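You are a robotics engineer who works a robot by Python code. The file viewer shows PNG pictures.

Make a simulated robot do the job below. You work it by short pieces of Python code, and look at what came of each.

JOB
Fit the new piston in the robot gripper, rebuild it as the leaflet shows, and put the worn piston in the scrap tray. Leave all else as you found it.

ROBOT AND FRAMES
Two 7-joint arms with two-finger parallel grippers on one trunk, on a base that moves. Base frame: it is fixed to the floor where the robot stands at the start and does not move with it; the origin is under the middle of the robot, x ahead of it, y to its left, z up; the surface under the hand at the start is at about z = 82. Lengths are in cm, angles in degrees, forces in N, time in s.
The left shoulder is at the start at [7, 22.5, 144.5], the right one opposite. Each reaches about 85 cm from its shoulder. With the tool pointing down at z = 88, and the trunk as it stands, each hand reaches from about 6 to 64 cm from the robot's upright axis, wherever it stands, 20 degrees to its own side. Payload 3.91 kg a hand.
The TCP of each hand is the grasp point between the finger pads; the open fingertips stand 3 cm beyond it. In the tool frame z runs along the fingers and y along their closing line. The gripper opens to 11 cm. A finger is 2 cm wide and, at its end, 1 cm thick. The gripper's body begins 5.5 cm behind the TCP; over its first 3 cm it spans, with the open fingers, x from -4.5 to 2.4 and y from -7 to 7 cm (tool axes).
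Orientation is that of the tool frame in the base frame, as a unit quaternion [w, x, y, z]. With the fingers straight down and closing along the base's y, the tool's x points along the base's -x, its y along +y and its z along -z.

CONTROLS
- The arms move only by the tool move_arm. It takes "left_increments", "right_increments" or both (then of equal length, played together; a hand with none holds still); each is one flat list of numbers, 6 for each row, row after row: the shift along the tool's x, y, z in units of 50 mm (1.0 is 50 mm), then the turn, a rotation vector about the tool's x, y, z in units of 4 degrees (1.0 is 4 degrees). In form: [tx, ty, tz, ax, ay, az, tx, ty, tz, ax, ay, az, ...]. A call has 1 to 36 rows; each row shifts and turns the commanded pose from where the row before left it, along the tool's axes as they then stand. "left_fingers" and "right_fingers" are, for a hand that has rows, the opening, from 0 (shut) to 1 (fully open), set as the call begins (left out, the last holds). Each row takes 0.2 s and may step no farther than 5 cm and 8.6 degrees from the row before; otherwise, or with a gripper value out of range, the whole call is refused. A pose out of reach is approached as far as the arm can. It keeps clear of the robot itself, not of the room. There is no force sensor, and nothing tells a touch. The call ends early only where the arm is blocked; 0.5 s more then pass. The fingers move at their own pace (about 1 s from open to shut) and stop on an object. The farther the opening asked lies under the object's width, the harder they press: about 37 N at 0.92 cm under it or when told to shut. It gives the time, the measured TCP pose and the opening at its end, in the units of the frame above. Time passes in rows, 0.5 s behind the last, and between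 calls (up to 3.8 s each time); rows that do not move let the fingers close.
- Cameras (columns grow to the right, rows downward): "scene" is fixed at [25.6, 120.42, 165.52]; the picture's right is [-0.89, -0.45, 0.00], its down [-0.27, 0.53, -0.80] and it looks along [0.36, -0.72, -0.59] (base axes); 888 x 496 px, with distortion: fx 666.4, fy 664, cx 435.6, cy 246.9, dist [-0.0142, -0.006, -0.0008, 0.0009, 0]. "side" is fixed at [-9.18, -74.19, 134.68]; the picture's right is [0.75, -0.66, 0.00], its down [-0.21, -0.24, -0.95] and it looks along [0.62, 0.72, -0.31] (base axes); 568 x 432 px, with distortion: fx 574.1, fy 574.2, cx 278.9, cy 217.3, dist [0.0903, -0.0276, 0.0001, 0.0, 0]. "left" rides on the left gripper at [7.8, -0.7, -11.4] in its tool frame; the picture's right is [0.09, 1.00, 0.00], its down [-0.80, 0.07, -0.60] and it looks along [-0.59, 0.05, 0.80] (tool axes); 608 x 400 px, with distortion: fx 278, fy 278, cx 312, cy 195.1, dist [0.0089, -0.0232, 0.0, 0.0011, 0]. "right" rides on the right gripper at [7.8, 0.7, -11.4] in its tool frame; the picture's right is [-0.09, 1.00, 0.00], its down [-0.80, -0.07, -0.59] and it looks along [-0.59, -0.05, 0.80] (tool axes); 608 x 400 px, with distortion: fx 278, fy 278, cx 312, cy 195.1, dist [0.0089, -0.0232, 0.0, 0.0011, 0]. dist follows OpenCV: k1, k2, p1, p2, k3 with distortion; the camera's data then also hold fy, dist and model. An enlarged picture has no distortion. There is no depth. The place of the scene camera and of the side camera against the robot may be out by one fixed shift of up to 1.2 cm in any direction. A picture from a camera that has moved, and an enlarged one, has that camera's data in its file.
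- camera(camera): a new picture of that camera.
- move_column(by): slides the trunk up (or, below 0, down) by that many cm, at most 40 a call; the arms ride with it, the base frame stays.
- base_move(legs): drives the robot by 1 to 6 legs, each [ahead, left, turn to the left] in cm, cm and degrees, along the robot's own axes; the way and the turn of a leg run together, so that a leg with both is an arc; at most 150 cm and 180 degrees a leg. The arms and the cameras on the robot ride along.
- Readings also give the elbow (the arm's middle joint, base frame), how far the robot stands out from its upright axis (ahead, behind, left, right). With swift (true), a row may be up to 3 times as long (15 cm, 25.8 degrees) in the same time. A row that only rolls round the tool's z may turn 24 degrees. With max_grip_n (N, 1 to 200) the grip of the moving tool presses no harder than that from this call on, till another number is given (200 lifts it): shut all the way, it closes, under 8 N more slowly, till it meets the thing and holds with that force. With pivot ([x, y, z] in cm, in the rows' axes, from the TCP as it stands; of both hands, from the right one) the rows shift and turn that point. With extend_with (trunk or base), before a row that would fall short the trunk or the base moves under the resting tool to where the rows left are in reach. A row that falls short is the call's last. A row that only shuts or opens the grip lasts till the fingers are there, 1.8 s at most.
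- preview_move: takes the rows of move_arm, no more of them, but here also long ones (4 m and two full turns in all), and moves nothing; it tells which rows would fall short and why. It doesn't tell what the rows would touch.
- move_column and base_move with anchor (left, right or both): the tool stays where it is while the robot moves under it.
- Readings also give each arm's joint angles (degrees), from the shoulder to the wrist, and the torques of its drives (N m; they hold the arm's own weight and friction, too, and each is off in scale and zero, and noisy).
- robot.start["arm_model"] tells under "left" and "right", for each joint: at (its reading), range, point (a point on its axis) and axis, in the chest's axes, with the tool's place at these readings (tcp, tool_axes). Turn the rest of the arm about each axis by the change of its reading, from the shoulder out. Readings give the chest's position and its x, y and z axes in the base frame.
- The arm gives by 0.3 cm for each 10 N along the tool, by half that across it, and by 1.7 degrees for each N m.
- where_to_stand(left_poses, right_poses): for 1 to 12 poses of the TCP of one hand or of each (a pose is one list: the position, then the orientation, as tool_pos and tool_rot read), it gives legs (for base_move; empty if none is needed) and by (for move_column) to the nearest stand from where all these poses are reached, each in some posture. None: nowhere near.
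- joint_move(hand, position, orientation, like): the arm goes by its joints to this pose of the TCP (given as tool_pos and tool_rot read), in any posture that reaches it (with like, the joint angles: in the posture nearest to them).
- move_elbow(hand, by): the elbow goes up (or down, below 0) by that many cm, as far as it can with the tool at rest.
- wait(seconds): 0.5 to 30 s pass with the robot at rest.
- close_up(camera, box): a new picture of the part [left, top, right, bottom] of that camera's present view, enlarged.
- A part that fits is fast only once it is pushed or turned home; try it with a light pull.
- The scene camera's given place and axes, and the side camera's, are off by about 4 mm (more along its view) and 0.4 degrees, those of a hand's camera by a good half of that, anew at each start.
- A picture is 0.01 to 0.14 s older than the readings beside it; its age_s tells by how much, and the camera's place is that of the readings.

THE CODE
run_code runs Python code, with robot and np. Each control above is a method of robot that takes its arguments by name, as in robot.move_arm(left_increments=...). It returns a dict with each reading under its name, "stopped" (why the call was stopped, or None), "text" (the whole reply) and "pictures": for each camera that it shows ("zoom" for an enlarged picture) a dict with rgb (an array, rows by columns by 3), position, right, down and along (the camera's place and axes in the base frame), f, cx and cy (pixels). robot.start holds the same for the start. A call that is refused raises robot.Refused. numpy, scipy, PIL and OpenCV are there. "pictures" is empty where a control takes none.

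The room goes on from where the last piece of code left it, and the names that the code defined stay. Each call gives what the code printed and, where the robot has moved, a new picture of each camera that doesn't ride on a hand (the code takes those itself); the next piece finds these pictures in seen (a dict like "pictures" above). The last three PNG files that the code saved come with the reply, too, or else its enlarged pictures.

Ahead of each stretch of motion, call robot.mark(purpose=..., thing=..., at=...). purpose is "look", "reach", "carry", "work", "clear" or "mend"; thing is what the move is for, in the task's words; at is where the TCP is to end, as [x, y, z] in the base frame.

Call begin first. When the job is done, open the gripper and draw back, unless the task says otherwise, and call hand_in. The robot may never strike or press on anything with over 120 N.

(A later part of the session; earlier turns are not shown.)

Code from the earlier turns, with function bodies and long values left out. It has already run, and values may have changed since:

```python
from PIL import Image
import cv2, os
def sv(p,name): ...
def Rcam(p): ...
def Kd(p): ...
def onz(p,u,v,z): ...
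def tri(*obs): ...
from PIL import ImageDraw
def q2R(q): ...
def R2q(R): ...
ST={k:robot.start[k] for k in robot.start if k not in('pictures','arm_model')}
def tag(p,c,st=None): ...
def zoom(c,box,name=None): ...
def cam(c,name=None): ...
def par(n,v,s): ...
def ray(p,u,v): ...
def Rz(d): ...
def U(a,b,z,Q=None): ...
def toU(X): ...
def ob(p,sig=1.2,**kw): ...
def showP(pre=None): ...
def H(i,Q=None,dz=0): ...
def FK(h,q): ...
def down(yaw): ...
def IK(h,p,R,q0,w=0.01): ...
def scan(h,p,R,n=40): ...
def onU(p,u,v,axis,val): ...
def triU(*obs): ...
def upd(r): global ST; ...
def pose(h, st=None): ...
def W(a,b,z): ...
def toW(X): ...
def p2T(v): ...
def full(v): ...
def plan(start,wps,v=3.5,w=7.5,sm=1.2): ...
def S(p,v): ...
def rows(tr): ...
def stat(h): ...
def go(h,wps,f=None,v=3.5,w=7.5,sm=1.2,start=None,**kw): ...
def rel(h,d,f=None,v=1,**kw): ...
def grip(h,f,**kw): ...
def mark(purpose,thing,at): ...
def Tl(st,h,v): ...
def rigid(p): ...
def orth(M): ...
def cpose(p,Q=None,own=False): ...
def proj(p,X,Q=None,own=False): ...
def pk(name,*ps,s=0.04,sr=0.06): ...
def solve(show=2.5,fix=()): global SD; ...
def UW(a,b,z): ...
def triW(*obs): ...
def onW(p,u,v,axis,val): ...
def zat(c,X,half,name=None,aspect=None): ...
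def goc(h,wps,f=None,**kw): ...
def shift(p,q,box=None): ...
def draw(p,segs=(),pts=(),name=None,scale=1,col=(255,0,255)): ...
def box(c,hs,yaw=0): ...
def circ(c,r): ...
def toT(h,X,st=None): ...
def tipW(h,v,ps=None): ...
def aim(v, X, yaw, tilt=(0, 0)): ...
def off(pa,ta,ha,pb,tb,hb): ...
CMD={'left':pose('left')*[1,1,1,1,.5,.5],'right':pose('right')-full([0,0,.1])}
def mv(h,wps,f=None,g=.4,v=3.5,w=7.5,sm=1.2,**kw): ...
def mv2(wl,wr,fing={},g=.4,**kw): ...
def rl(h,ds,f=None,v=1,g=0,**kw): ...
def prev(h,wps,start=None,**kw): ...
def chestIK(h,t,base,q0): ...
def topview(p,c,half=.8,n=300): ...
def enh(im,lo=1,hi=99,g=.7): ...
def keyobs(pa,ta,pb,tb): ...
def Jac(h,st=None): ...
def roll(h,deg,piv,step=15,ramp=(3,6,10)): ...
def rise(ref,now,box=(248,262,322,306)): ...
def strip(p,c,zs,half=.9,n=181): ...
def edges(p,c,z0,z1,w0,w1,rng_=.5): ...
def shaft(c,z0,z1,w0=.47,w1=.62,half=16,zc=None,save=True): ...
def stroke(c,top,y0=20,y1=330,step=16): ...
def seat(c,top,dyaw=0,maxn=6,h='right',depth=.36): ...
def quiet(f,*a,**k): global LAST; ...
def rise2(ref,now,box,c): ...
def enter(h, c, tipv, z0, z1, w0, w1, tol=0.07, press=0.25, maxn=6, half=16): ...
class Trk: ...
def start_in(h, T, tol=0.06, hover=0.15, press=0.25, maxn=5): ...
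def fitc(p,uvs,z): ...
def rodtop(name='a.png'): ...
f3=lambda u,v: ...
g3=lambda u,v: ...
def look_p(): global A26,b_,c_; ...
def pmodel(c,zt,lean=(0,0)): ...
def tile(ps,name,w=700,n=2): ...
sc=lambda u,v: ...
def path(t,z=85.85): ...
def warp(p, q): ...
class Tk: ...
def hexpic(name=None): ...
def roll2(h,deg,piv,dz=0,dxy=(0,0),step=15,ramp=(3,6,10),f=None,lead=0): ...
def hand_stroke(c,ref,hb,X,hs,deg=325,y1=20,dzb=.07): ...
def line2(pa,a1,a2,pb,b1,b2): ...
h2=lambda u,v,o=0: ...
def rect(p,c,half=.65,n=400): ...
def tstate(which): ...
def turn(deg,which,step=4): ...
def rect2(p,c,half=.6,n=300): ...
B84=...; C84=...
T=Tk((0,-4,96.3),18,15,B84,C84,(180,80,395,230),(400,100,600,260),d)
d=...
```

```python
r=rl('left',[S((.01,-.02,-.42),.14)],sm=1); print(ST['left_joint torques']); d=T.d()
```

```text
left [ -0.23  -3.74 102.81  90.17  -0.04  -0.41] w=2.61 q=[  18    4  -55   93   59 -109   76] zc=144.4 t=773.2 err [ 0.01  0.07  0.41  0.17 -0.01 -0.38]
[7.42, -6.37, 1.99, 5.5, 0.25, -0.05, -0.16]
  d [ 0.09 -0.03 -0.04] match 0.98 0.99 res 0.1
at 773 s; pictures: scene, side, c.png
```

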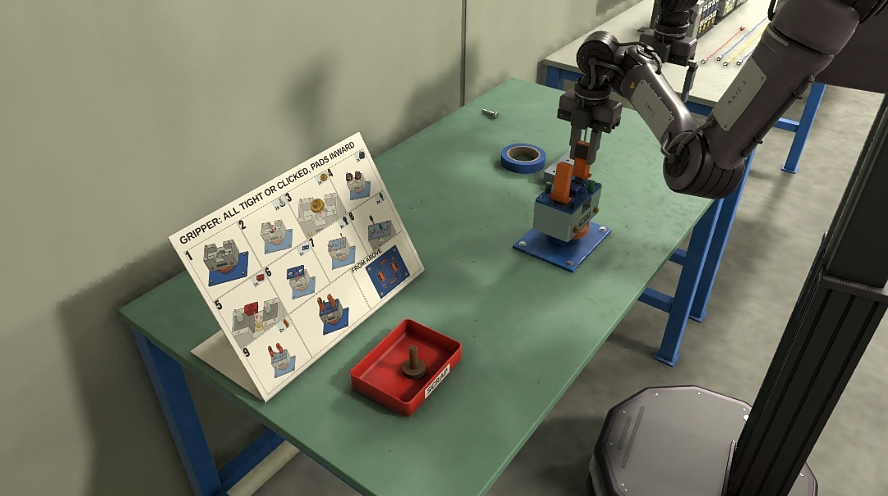

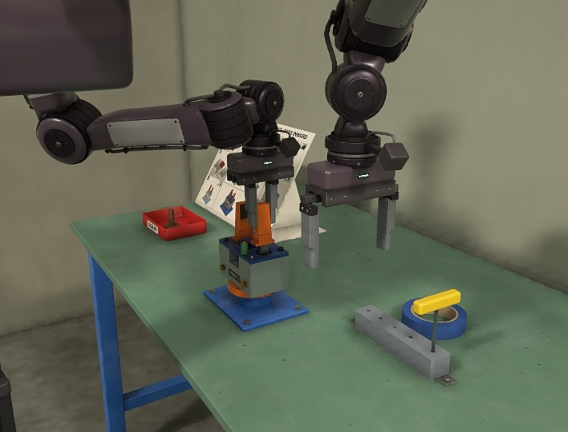

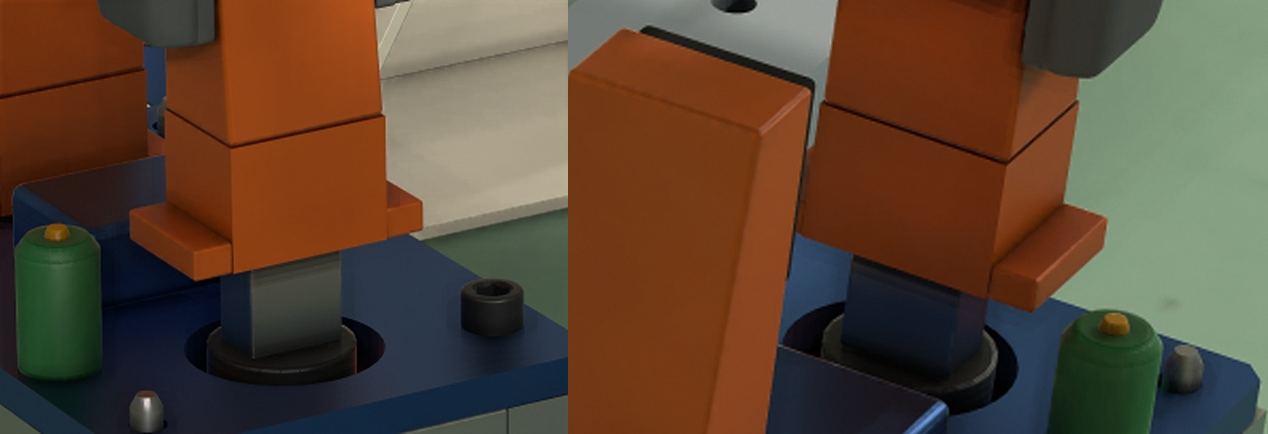

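```python
import inspect
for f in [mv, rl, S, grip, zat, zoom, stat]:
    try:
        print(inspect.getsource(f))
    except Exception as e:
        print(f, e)
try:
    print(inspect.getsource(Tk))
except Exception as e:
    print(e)
print(T.__dict__.keys())
print(CMD)
d=T.d(); print(d)
```

```text
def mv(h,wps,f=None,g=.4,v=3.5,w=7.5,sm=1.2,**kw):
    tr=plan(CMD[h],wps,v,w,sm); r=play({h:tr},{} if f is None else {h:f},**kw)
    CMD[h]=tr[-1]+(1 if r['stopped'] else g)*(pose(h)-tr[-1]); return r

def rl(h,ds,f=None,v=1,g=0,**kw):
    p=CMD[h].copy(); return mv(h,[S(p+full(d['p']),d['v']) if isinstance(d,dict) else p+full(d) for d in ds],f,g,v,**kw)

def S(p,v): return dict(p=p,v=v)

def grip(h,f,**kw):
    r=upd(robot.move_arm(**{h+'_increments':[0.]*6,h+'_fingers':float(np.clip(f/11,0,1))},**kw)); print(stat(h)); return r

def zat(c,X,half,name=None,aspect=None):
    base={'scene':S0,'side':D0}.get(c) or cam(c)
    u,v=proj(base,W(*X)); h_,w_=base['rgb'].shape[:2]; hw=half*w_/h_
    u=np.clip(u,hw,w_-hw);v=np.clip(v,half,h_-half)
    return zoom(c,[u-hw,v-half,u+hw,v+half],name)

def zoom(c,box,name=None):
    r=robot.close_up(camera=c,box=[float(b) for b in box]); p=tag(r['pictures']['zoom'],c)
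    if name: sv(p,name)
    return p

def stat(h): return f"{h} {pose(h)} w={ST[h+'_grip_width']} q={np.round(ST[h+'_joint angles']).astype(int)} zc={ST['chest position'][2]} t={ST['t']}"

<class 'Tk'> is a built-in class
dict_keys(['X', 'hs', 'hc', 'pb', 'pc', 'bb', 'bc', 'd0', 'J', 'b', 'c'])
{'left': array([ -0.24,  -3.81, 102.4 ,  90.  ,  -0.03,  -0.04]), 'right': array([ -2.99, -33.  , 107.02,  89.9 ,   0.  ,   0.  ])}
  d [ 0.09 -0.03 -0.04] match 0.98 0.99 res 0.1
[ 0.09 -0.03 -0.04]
at 773 s; pictures: c.png
```

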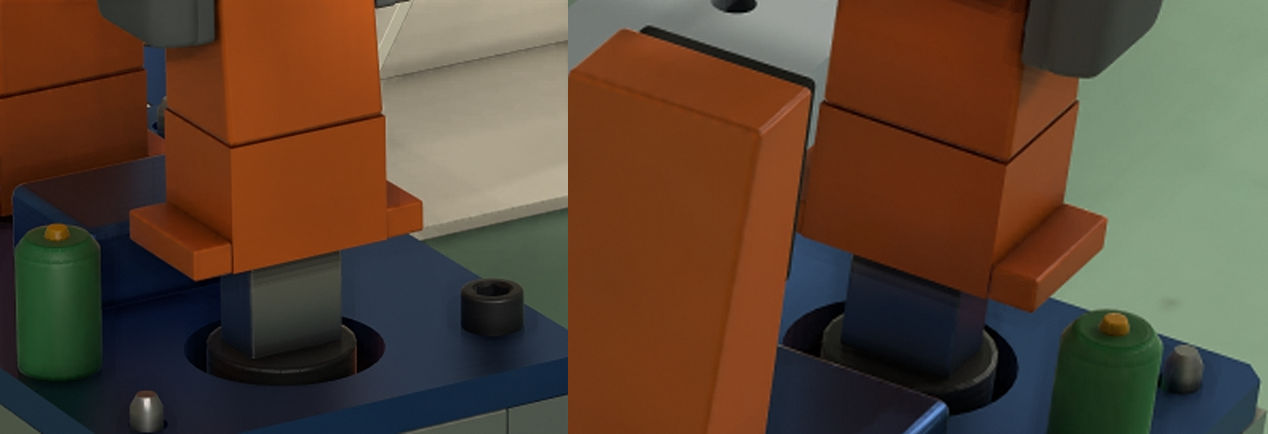

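```python
pb=zat('side',(0,-4,95.8),16,'b.png'); pc=zat('scene',(0,-4,95.8),13,'c.png')
print(pb['rgb'].shape,pc['rgb'].shape)
print(T.X,T.d0)
```

```text
(434, 568, 3) (498, 888, 3)
(0, -4, 96.3) [-0.05  0.09 -0.3 ]
at 773 s; pictures: b.png, c.png
```

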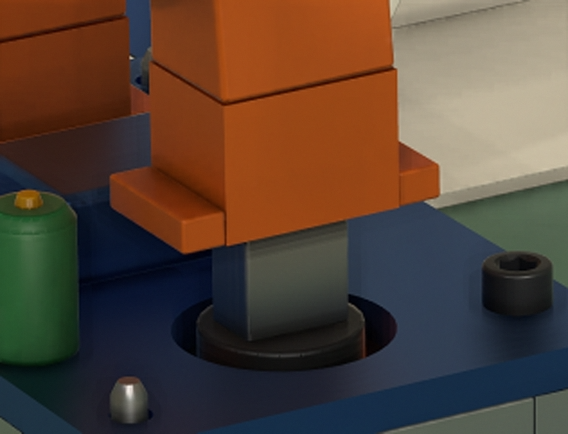

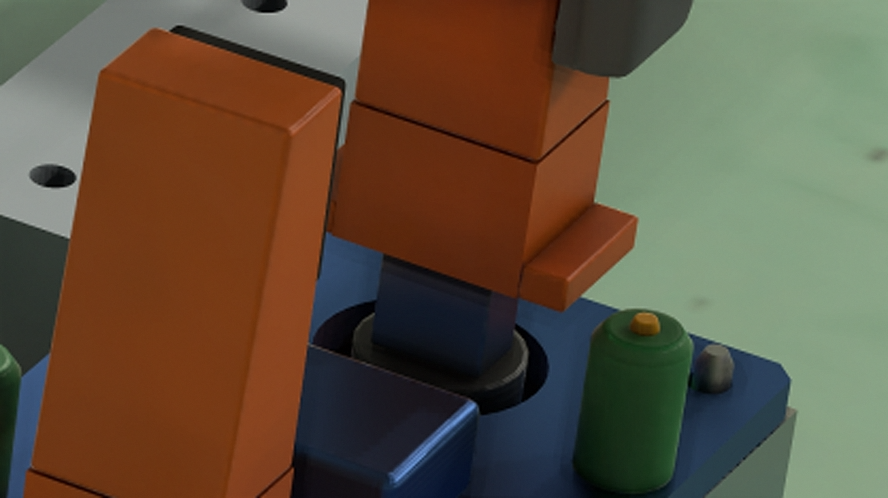

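```python
def big(p,bx,sc_,name,segs=()):
    im=enh(p['rgb'],0.5,99.5,.6); x0,y0,x1,y1=bx
    im=cv2.resize(im[y0:y1,x0:x1],None,fx=sc_,fy=sc_,interpolation=cv2.INTER_CUBIC)
    I=Image.fromarray(im); d=ImageDraw.Draw(I)
    for s in segs:
        d.line([tuple((proj(p,W(*X))-[x0,y0]+.5)*sc_-.5) for X in s],fill=(255,0,255),width=1)
    I.save(name)
big(pb,(90,40,460,400),3,'b.png'); big(pc,(290,70,660,430),3,'c.png')
```

```text
at 773 s; pictures: b.png, c.png
```

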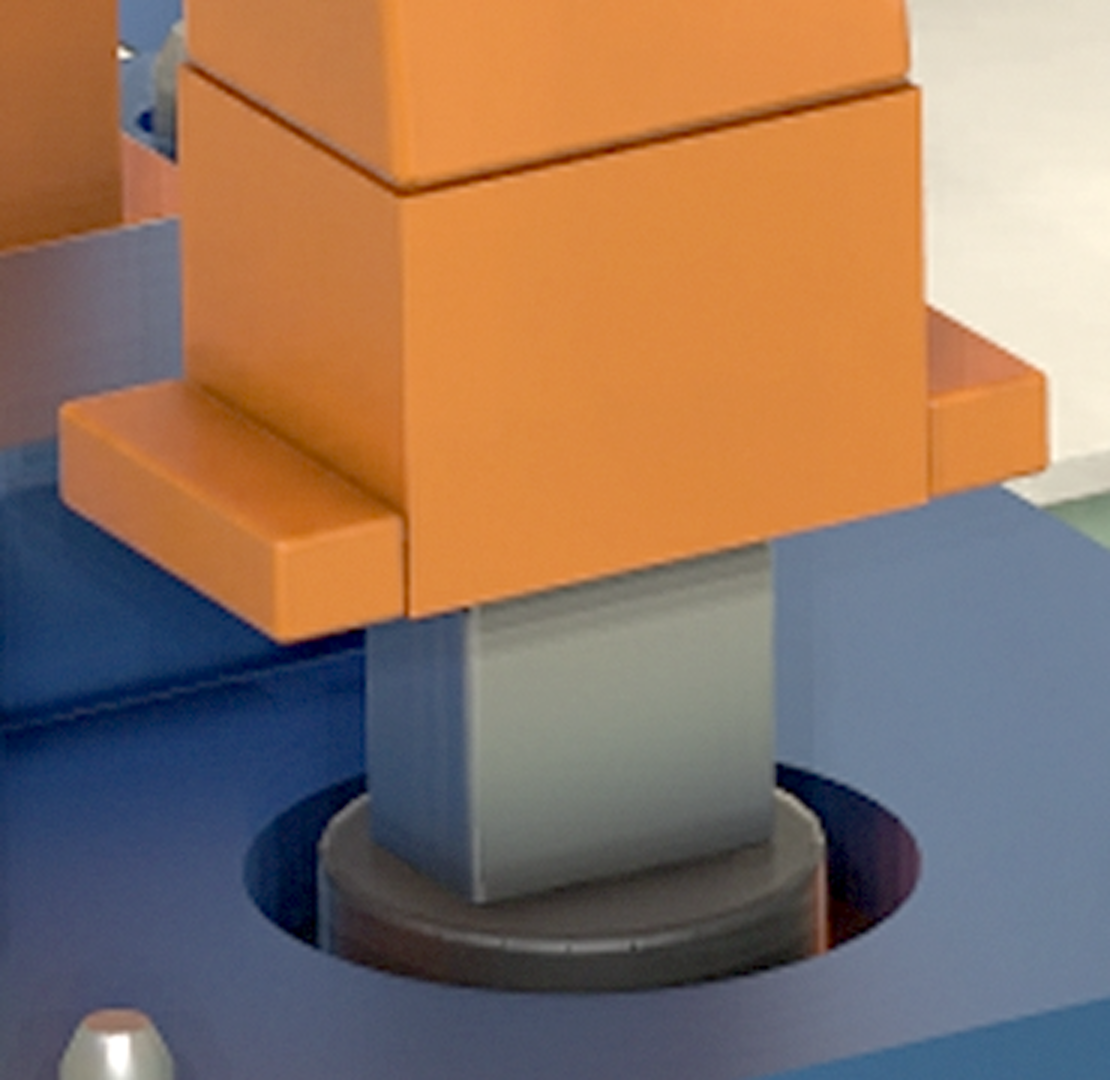

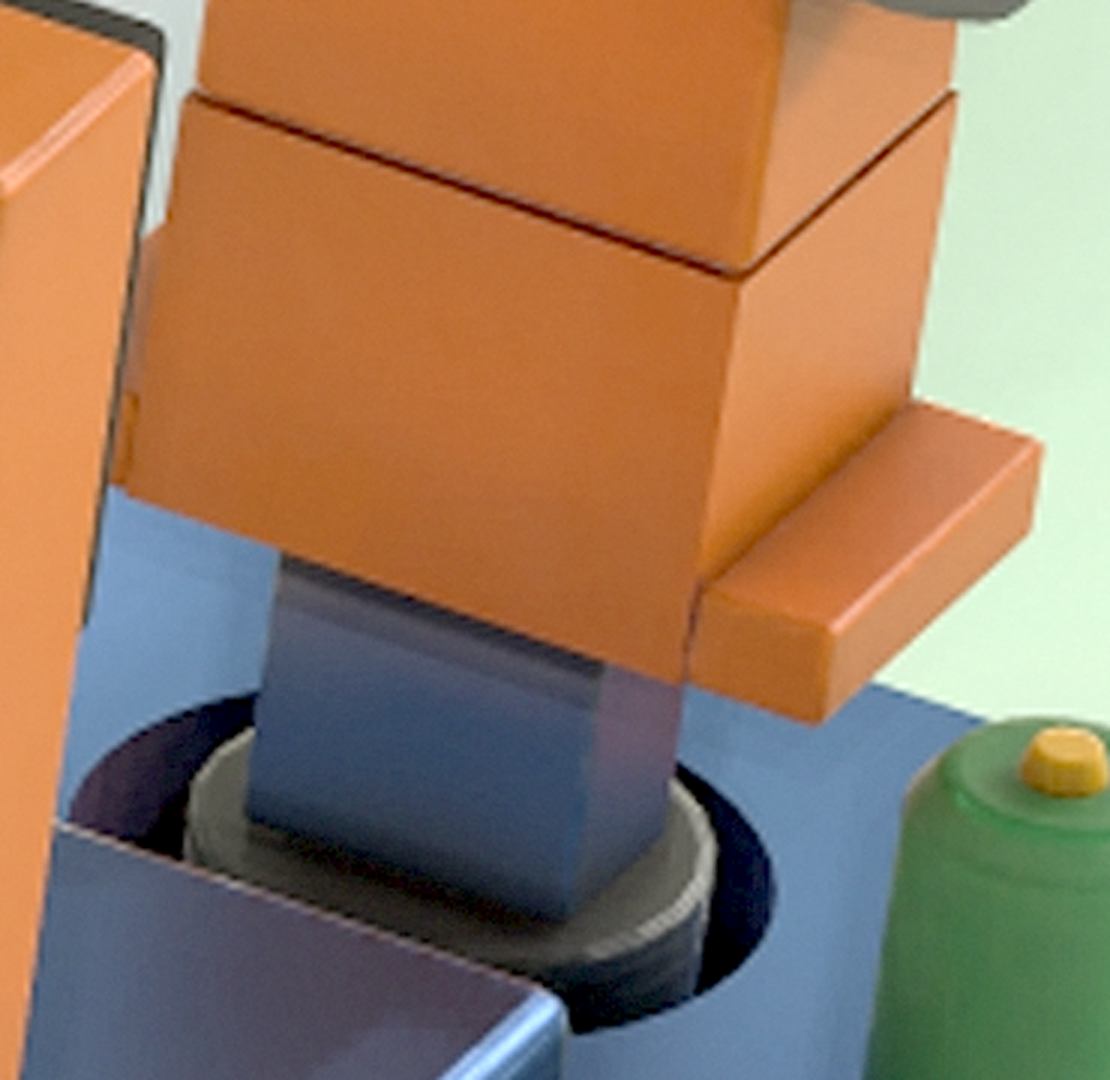

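```python
from scipy.optimize import least_squares
from scipy.spatial.transform import Rotation as RR
from scipy.ndimage import map_coordinates, gaussian_filter
ub=lambda u,v:np.array([(u+.5)/3-.5+90,(v+.5)/3-.5+40]); uc=lambda u,v:np.array([(u+.5)/3-.5+290,(v+.5)/3-.5+70])
obsF=[(pb,(-1,1,1),ub(181,62)),(pb,(-1,-1,1),ub(403,195)),(pb,(1,-1,1),ub(919,87)),(pb,(-1,-1,0),ub(410,618)),(pb,(1,-1,0),ub(928,501)),
      (pc,(1,1,1),uc(187,96)),(pc,(-1,1,1),uc(740,280)),(pc,(-1,-1,1),uc(958,91)),(pc,(1,1,0),uc(130,495)),(pc,(-1,1,0),uc(685,683))]
obsP=[(pb,(-1,1,0),ub(370,838)),(pb,(-1,-1,0),ub(478,904)),(pb,(1,-1,0),ub(776,841)),(pc,(1,1,0),uc(247,818)),(pc,(-1,1,0),uc(573,924)),(pc,(-1,-1,0),uc(668,828))]
def FP(x,k): return x[:3]+RR.from_rotvec(np.radians(x[3:6])).apply(np.array(k)*x[6:9])
def res(x): return np.concatenate([proj(p,W(*FP(x,k)))-u+(x[9]*np.array([0,1]) if p is pb else 0) for p,k,u in obsF])
r=least_squares(res,[-.2,-4,96,0,0,0,1.3,1,1.9,0]); xF=r.x; print(xF.round(3),np.abs(r.fun).max().round(2))
def PP(x,k): return x[:3]+RR.from_rotvec(np.radians([0,0,x[3]])).apply(np.array(k)*[x[4],x[5],1])
def res2(x): return np.concatenate([proj(p,W(*PP(x,k)))-u+(xF[9]*np.array([0,1]) if p is pb else 0) for p,k,u in obsP])
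r=least_squares(res2,[-.1,-4,94.3,0,.75,.5]); xP=r.x; print(xP.round(3),np.abs(r.fun).max().round(2))
sF=[[FP(xF,(i,j,k)) for i,j in[(-1,-1),(1,-1),(1,1),(-1,1),(-1,-1)]] for k in(0,1)]+[[FP(xF,(i,j,0)),FP(xF,(i,j,1))] for i in(-1,1) for j in(-1,1)]
sP=[[PP(xP,(i,j,k)) for i,j in[(-1,-1),(1,-1),(1,1),(-1,1),(-1,-1)]] for k in(0,1.7)]+[[PP(xP,(i,j,0)),PP(xP,(i,j,1.7))] for i in(-1,1) for j in(-1,1)]
big(pb,(90,40,460,400),3,'b.png',sF+sP); big(pc,(290,70,660,430),3,'c.png',sF+sP)
print(stat('left'))
```

```text
[-0.17 -4.09 96.06 -0.3  -0.13  0.07  1.34  1.02  2.01 -1.24] 0.89
[-0.13 -4.1  94.35  1.36  0.78  0.49] 1.4
left [ -0.23  -3.74 102.81  90.17  -0.04  -0.41] w=2.61 q=[  18    4  -55   93   59 -109   76] zc=144.4 t=773.2
at 773 s; pictures: b.png, c.png
```

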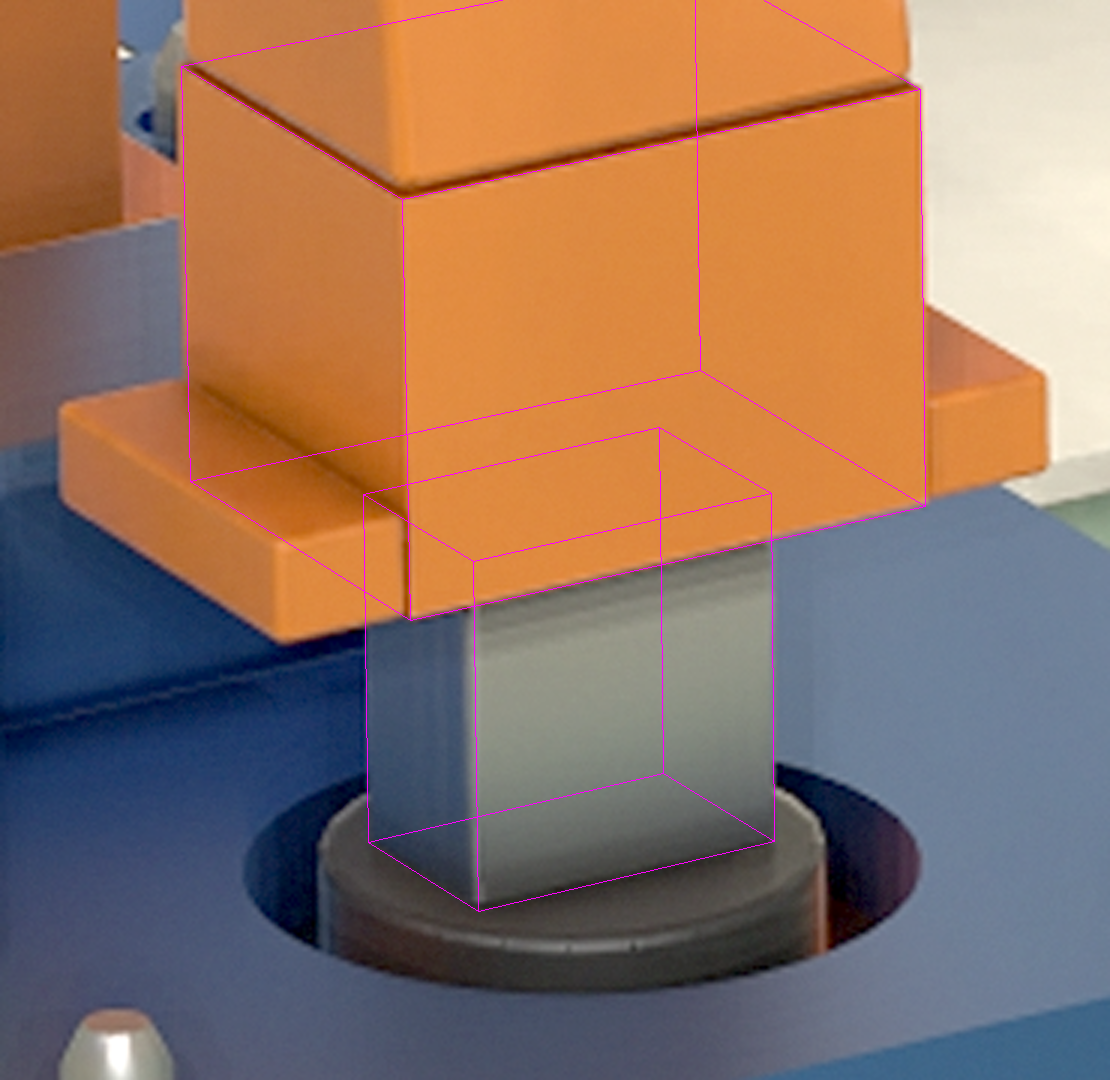

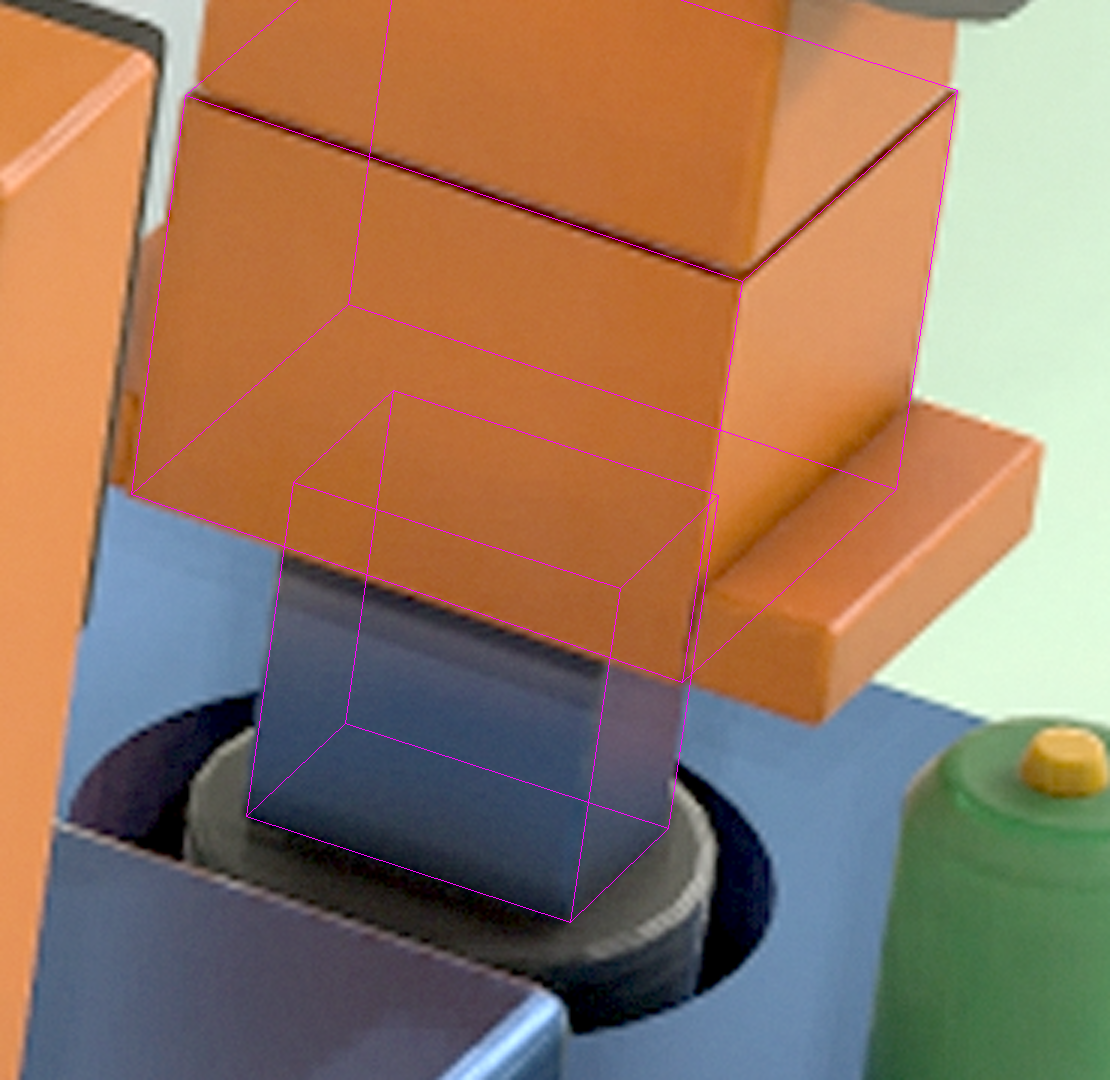

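```python
def edgepts(p,X0,X1,ts,rng=5,mode='grad'):
    im=gaussian_filter(p['rgb'].astype(float),(1,1,0)); u0=proj(p,W(*X0));u1=proj(p,W(*X1)); t=(u1-u0)/np.linalg.norm(u1-u0); n=np.array([-t[1],t[0]]); out=[]
    s=np.arange(-rng,rng+.01,.1)
    for tt in ts:
        c=u0+(u1-u0)*tt
        pr=np.zeros((len(s),3))
        for k in(-2,-1,0,1,2):
            P=c+k*t+s[:,None]*n
            pr+=np.stack([map_coordinates(im[...,ch],[P[:,1],P[:,0]],order=3) for ch in range(3)],1)
        g=np.abs(np.gradient(pr.sum(1)*0+pr@[.3,.59,.11])) if mode=='grad' else np.linalg.norm(np.gradient(pr,axis=0),axis=1)
        i=g.argmax()
        out.append((c+s[i]*n,s[i],g[i]))
    return out
def show(nm,p,X0,X1,ts,**k):
    o=edgepts(p,X0,X1,ts,**k); print(nm,np.round([x[1] for x in o],1),np.round([x[2] for x in o],1)); return o
for md in('grad','col'):
  print(md)
  for nm,p,ks in(('side',pb,[(-1,1),(-1,-1),(1,-1)]),('scene',pc,[(1,1),(-1,1),(-1,-1)])):
    for k in ks:
        show(f'{nm} post {k}',p,PP(xP,(*k,0)),PP(xP,(*k,1)),[.2,.4,.6,.8,.95],mode=md)
    for k in ks:
        show(f'{nm} foot {k}',p,FP(xF,(*k,0)),FP(xF,(*k,1)),[.35,.5,.65,.8,.92],mode=md)
tile([B84,C84],'a.png',900)
```

```text
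grad
side post (-1, 1) [-5.  -0.4 -0.4 -0.1 -0. ] [1.9 2.3 3.3 4.7 3.4]
side post (-1, -1) [-2.  -2.1 -2.4 -2.2 -2.2] [4.2 4.2 4.4 4.8 4.8]
side post (1, -1) [ 0.8 -0.   0.5 -0.  -0.4] [2.7 2.8 1.8 2.6 3.3]
side foot (-1, 1) [-1.7 -1.4 -1.6 -2.1 -1.8] [ 3.   3.1  0.2 10.5  6.3]
side foot (-1, -1) [-0.6 -0.7 -0.4 -0.2 -0.6] [4.  4.  3.5 3.4 2.7]
side foot (1, -1) [ 0.6  0.8  0.2 -0.1 -0. ] [ 3.9 10.7 11.4 11.2 12.3]
scene post (1, 1) [-1.6 -1.7 -2.1 -1.4 -1.7] [1.8 5.2 2.1 3.  2.9]
scene post (-1, 1) [ 3.3  1.  -0.8 -4.7 -0.5] [0.4 0.2 0.9 0.8 0.8]
scene post (-1, -1) [-1.7 -1.5 -1.5 -4.1 -4.8] [5.4 2.4 3.2 1.5 2.1]
scene foot (1, 1) [-1.7 -4.6 -4.6 -1.5 -1.5] [ 0.9  0.8  4.8 10.6 11.1]
scene foot (-1, 1) [-0.9 -0.8 -0.6 -0.7 -0.2] [2.2 2.6 5.1 4.3 4.2]
scene foot (-1, -1) [0.2 0.4 0.4 0.5 0.9] [10.   7.1  8.7  6.5  7.7]
col
side post (-1, 1) [-5.  -0.4 -0.4 -0.1 -0. ] [3.2 3.7 5.4 7.8 5.7]
side post (-1, -1) [-2.  -2.1 -2.4 -2.3 -2.2] [7.1 6.9 7.  7.8 7.8]
side post (1, -1) [ 0.8 -0.   0.3 -0.  -0.4] [4.4 4.6 3.4 4.5 5.6]
side foot (-1, 1) [-1.7 -1.5 -1.5 -2.1 -1.8] [11.  11.1  2.9 19.9 13.6]
side foot (-1, -1) [-0.6 -0.7 -0.4 -0.2 -0.6] [6.8 6.6 6.  6.  4.8]
side foot (1, -1) [ 0.6  0.8  0.2 -0.1 -0. ] [ 7.1 20.9 22.4 22.4 24.3]
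scene post (1, 1) [-1.6 -1.7 -2.1 -1.6 -1.8] [3.1 8.4 3.9 5.8 6.1]
scene post (-1, 1) [-0.5 -1.1 -0.7 -4.6 -0.7] [1.  1.1 1.5 1.4 1.8]
scene post (-1, -1) [ 5.  -1.5 -1.5 -4.1 -4.8] [9.  5.7 7.4 3.4 3.8]
scene foot (1, 1) [-1.8 -1.8 -4.6 -1.5 -1.5] [ 2.7  2.4  9.2 20.4 21.2]
scene foot (-1, 1) [-0.9 -0.8 -0.6 -0.7 -0.2] [4.1 4.6 8.8 7.1 7.1]
scene foot (-1, -1) [0.2 0.4 0.4 0.5 0.8] [18.9 14.2 17.3 13.6 15.3]
at 773 s; pictures: a.png
```

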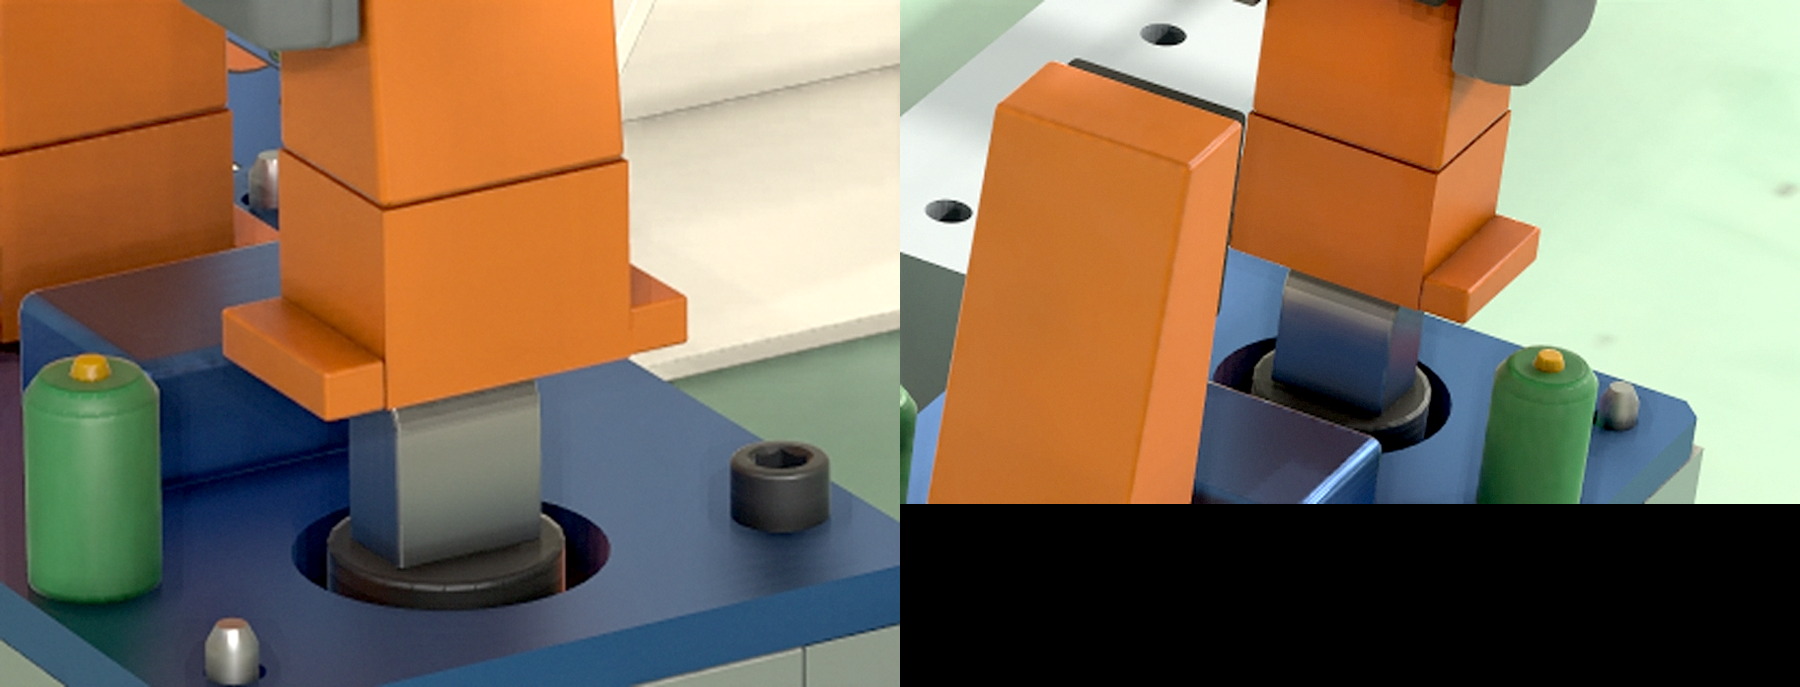

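```python
names=[k for k,v in globals().items() if isinstance(v,dict) and 'rgb' in v and 'f' in v]
out=[]
for k in names:
    p=globals()[k]
    try:
        u=proj(p,W(-.1,-4.1,95.5)); u2=proj(p,W(-.1,-4.1,96.5)); h_,w_=p['rgb'].shape[:2]
        if 0<u[0]<w_ and 0<u[1]<h_ and np.linalg.norm(u2-u)>18: out.append((k,int(np.linalg.norm(u2-u))))
    except Exception as e: pass
print(out)
```

```text
[('ZL', 18), ('ZR', 18), ('ZS', 19), ('ZD2', 24), ('ZL2', 46), ('ZL3', 36), ('ZLa', 37), ('ZRb', 23), ('n', 61), ('v', 68), ('b0', 61), ('C3', 21), ('m', 42), ('B4', 27), ('C4', 35), ('E1', 20), ('B5', 29), ('C5', 32), ('E2', 30), ('E3', 20), ('B6', 31), ('C6', 38), ('E6', 20), ('B10', 31), ('B11', 31), ('C11', 38), ('zB', 66), ('B16', 68), ('C16', 66), ('B16r', 68), ('C16r', 66), ('sB_', 66), ('B18', 49), ('C19', 48), ('C20', 62), ('B21', 29), ('C21', 30), ('B22', 29), ('C22', 30), ('B23', 33), ('C23', 32), ('A10', 23), ('A11', 19), ('B24', 33), ('C24', 32), ('A13', 19), ('B25', 31), ('C25', 32), ('Js', 31), ('A16', 19), ('B26', 36), ('C26', 38), ('A17', 32), ('B27', 31), ('C27', 32), ('A19', 21), ('B28', 31), ('C28', 32), ('A25', 19), ('B30', 36), ('C30', 38), ('A26', 31), ('b_', 36), ('c_', 38), ('q2', 81), ('hc', 30), ('p_', 66), ('B31', 61), ('C31', 66), ('A32', 30), ('B32', 61), ('B35', 45), ('B36', 45), ('A38', 19), ('B38', 45), ('C38', 55), ('B45', 45), ('C45', 55), ('A46', 18), ('B46', 45), ('C46', 55), ('A47', 18), ('B47', 45), ('C47', 55), ('B49', 61), ('C49', 66), ('A50', 22), ('B50', 61), ('A51', 24), ('B51', 61), ('o2', 66), ('B53', 34), ('C53', 39), ('B54', 34), ('C54', 39), ('B55', 34), ('C55', 39), ('HC', 66), ('UB', 36), ('UC', 42), ('C56', 66), ('C57', 66), ('E23', 37), ('B58', 81), ('C58', 66), ('E25', 30), ('B59', 81), ('C59', 66), ('Bs0', 81), ('Es0', 31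), ('Es1', 28), ('Es2', 28), ('Es3', 31), ('Bs1', 81), ('Es4', 31), ('Es5', 30), ('nb', 68), ('nc', 66), ('B62', 81), ('C62', 66), ('B63', 81), ('C63', 66), ('UB2', 36), ('UC2', 42), ('E33', 29), ('C68', 66), ('C69', 66), ('E34', 39), ('C70', 66), ('E35', 39), ('C71', 66), ('B79', 32), ('B80', 61), ('C80', 66), ('c0_', 66), ('B81', 61), ('C81', 66), ('o5', 66), ('o6', 61), ('B82', 61), ('C82', 66), ('B84', 61), ('C84', 66), ('pb', 68), ('pc', 66)]
at 773 s; pictures: none, as the robot has not moved
```

```python
def crop(p,X,half,size=450,segs=()):
    u=proj(p,W(*X)); s=np.linalg.norm(proj(p,W(X[0],X[1],X[2]+1))-u); r_=half*s
    k=size/(2*r_); M=np.array([[k,0,size/2-k*u[0]],[0,k,size/2-k*u[1]]])
    im=cv2.warpAffine(p['rgb'],M,(size,size),flags=cv2.INTER_CUBIC); im=enh(im,.5,99.5,.6)
    I=Image.fromarray(im); d=ImageDraw.Draw(I)
    for sg in segs: d.line([tuple(M@np.r_[proj(p,W(*Y)),1]) for Y in sg],fill=(255,0,255),width=1)
    return np.array(I)
ks=['B49','B51','B58','B63','C49','C57','C68','C71']
ims=[crop(globals()[k],(-.1,-4.1,95.3),1.8) for k in ks]
Image.fromarray(np.vstack([np.hstack(ims[:4]),np.hstack(ims[4:])])).save('a.png')
```

```text
at 773 s; pictures: a.png
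```

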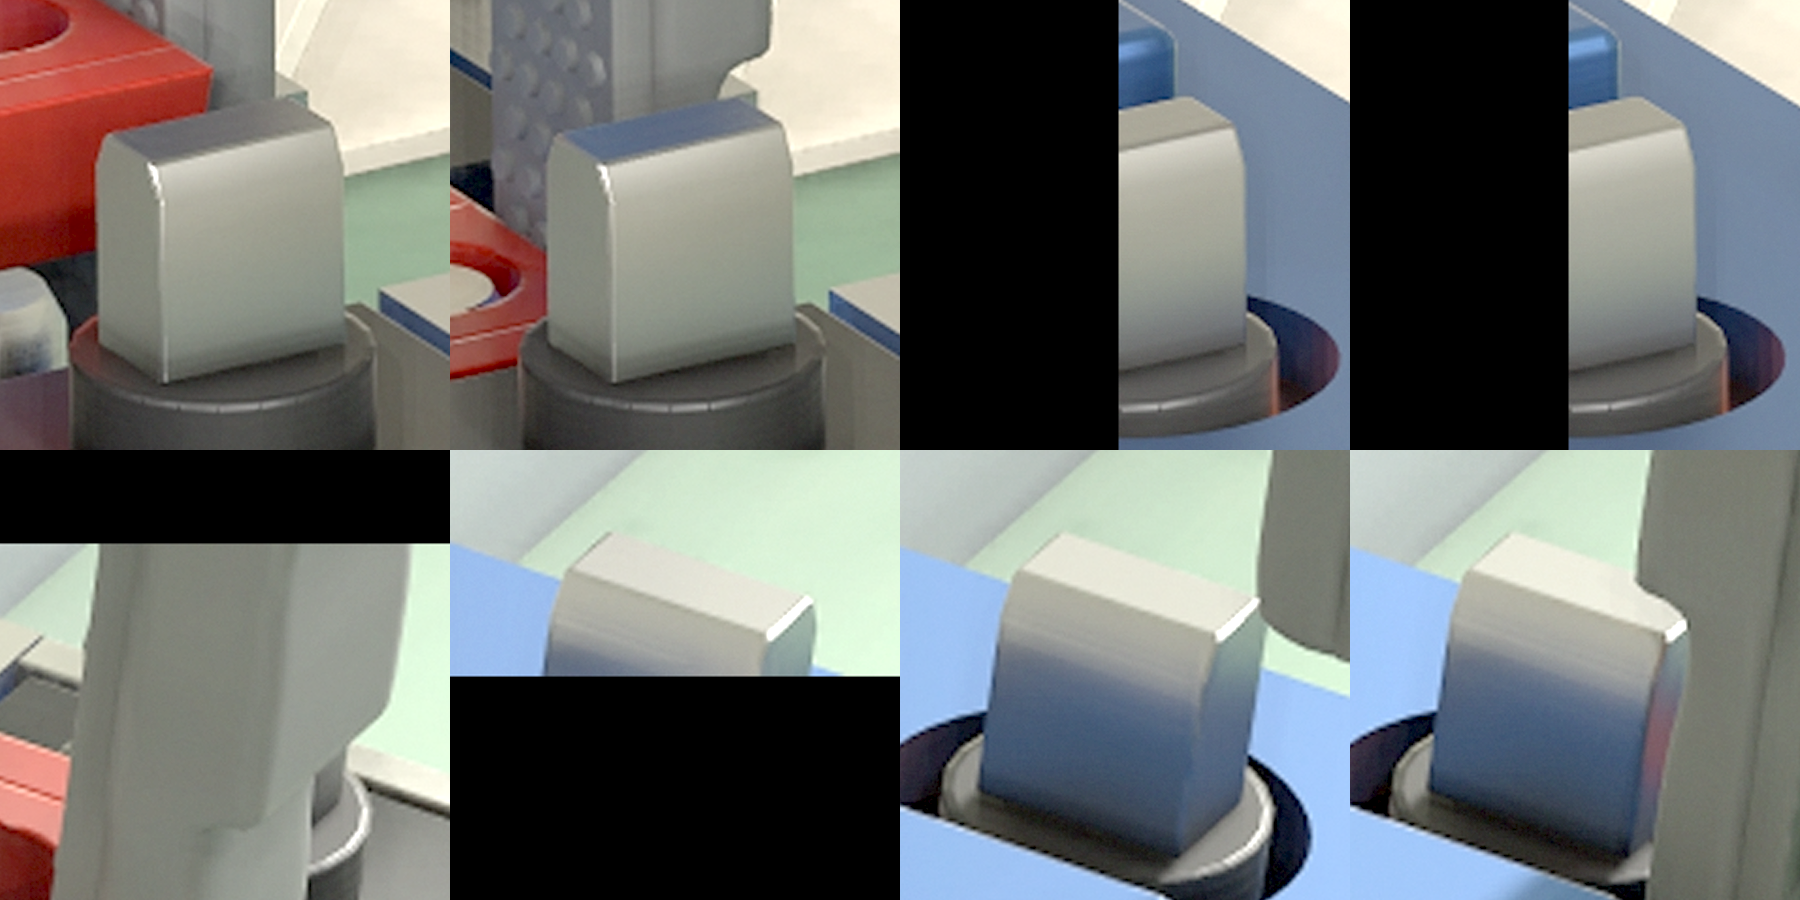

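```python
mark('carry','orange finger (right) onto its post',(-.2,-3.77,102.65))
rl('left',[S((0,.04,.27,0,0,-.6),.14),S((0,.04,.27,0,0,-1.7),.02)],sm=1,w=.6)
print(ST['left_joint torques']); d=T.d()
```

```text
left [ -0.25  -3.69 102.84  90.01  -0.11  -1.55] w=2.61 q=[  17    4  -55   94   59 -108   76] zc=144.45 t=774.5 err [-0.01  0.08  0.17  0.01 -0.08  0.18]
[10.0, -6.87, 3.42, 7.74, 0.26, 0.21, -0.15]
  d [ 0.   -0.09 -0.06] match 0.92 0.95 res 0.2
at 775 s; pictures: scene, side, c.png
```

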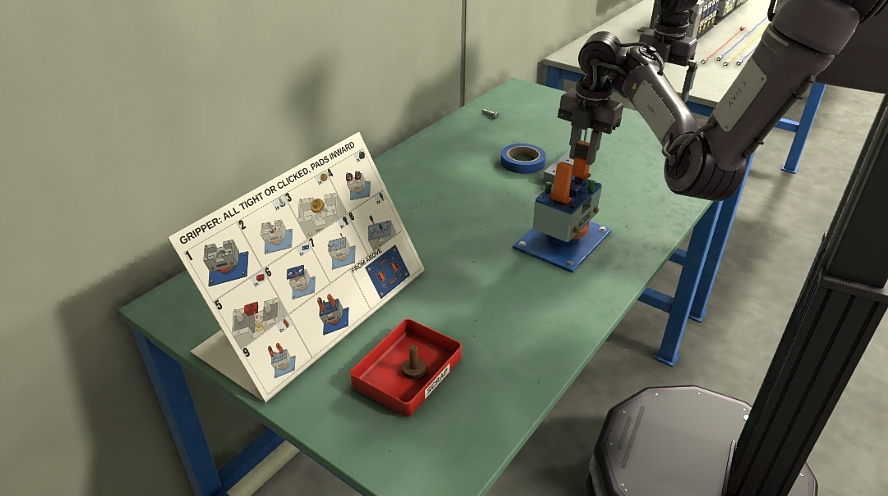

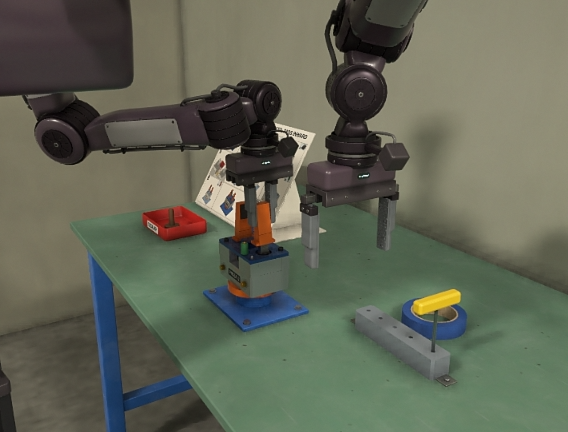

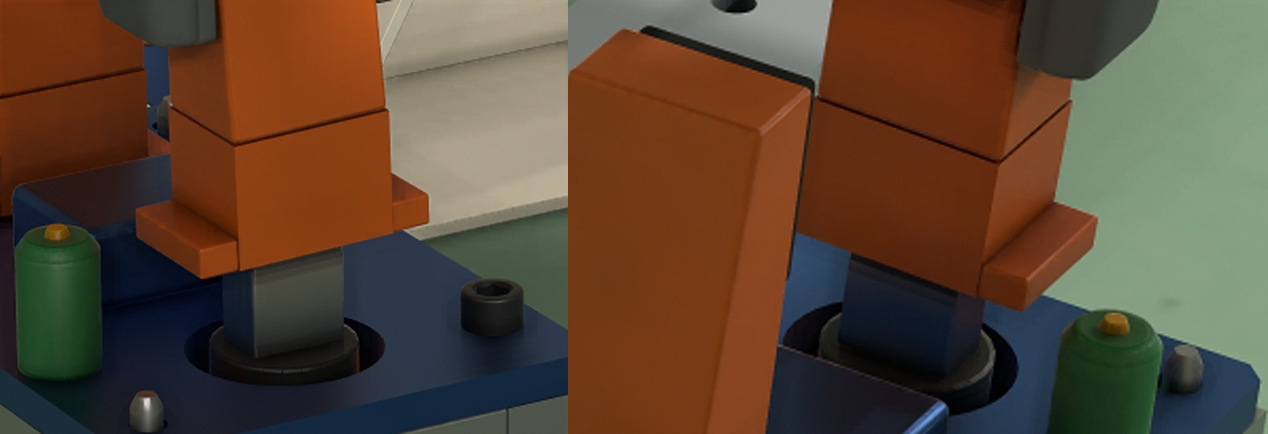

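```python
pb0,pc0=pb,pc
def relm():
    pb=zat('side',(0,-4,95.8),16); pc=zat('scene',(0,-4,95.8),13)
    fb=shift(pb0,pb,(170,205,250,255)); fb2=shift(pb0,pb,(375,165,425,215)); qb=shift(pb0,pb,(190,290,372,372))
    fc=shift(pc0,pc,(500,250,590,315)); qc=shift(pc0,pc,(350,320,535,385))
    print(fb,fb2,qb,fc,qc)
    X=np.array([-.15,-4.1,95.5]); J=np.vstack([np.stack([(proj(p,W(*(X+e*.1)))-proj(p,W(*X)))/.1 for e in np.eye(3)],1) for p in(pb,pc)])
    df=np.linalg.lstsq(J,np.r_[(fb[0]+fb2[0])/2,fc[0]],rcond=None)[0]; dp=np.linalg.lstsq(J,np.r_[qb[0],qc[0]],rcond=None)[0]
    print('foot',df.round(3),'post',dp.round(3),'foot-post',(df-dp+[-.052,.006,0]).round(3))
    return pb,pc
pb,pc=relm(); big(pb,(90,40,460,400),3,'b.png')
```

```text
(array([ 6.91, -2.66]), 0.96) (array([ 36.98, 170.96]), 0.89) (array([ 2.53, -0.24]), 0.98) (array([-8.8 , -2.29]), 0.96) (array([-2.54, -1.05]), 0.97)
foot [ 0.21 -0.74 -0.73] post [ 0.04 -0.01 -0.  ] foot-post [ 0.12 -0.73 -0.73]
at 775 s; pictures: b.png
```

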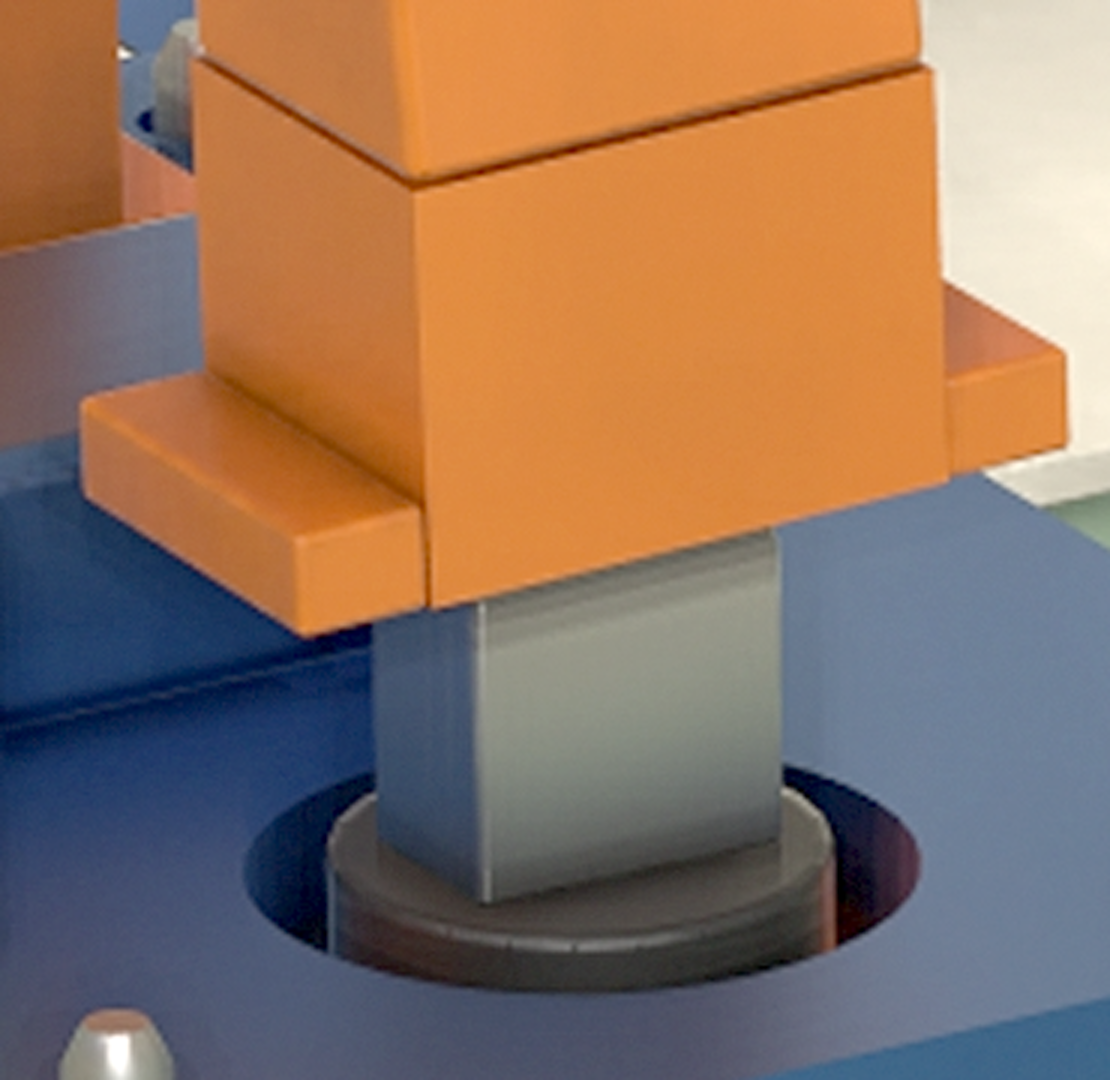

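```python
mark('carry','orange finger (right) onto its post',(-.2,-3.8,102.2))
rl('left',[S((0,0,-.22,0,0,0),.11),S((.04,0,-.5,0,0,.4),.14)],sm=1)
print(ST['left_joint torques']); d=T.d()
```

```text
left [ -0.09  -3.67 102.58  90.17  -0.06  -1.14] w=2.61 q=[  17    4  -55   94   59 -108   76] zc=144.37 t=776.1 err [ 0.11  0.1   0.41  0.17 -0.03  0.19]
[5.34, -4.95, 1.34, 3.87, 0.19, 0.38, -0.1]
  d [-0.1  -0.07 -0.06] match 0.94 0.96 res 0.0
at 776 s; pictures: scene, side, c.png
```

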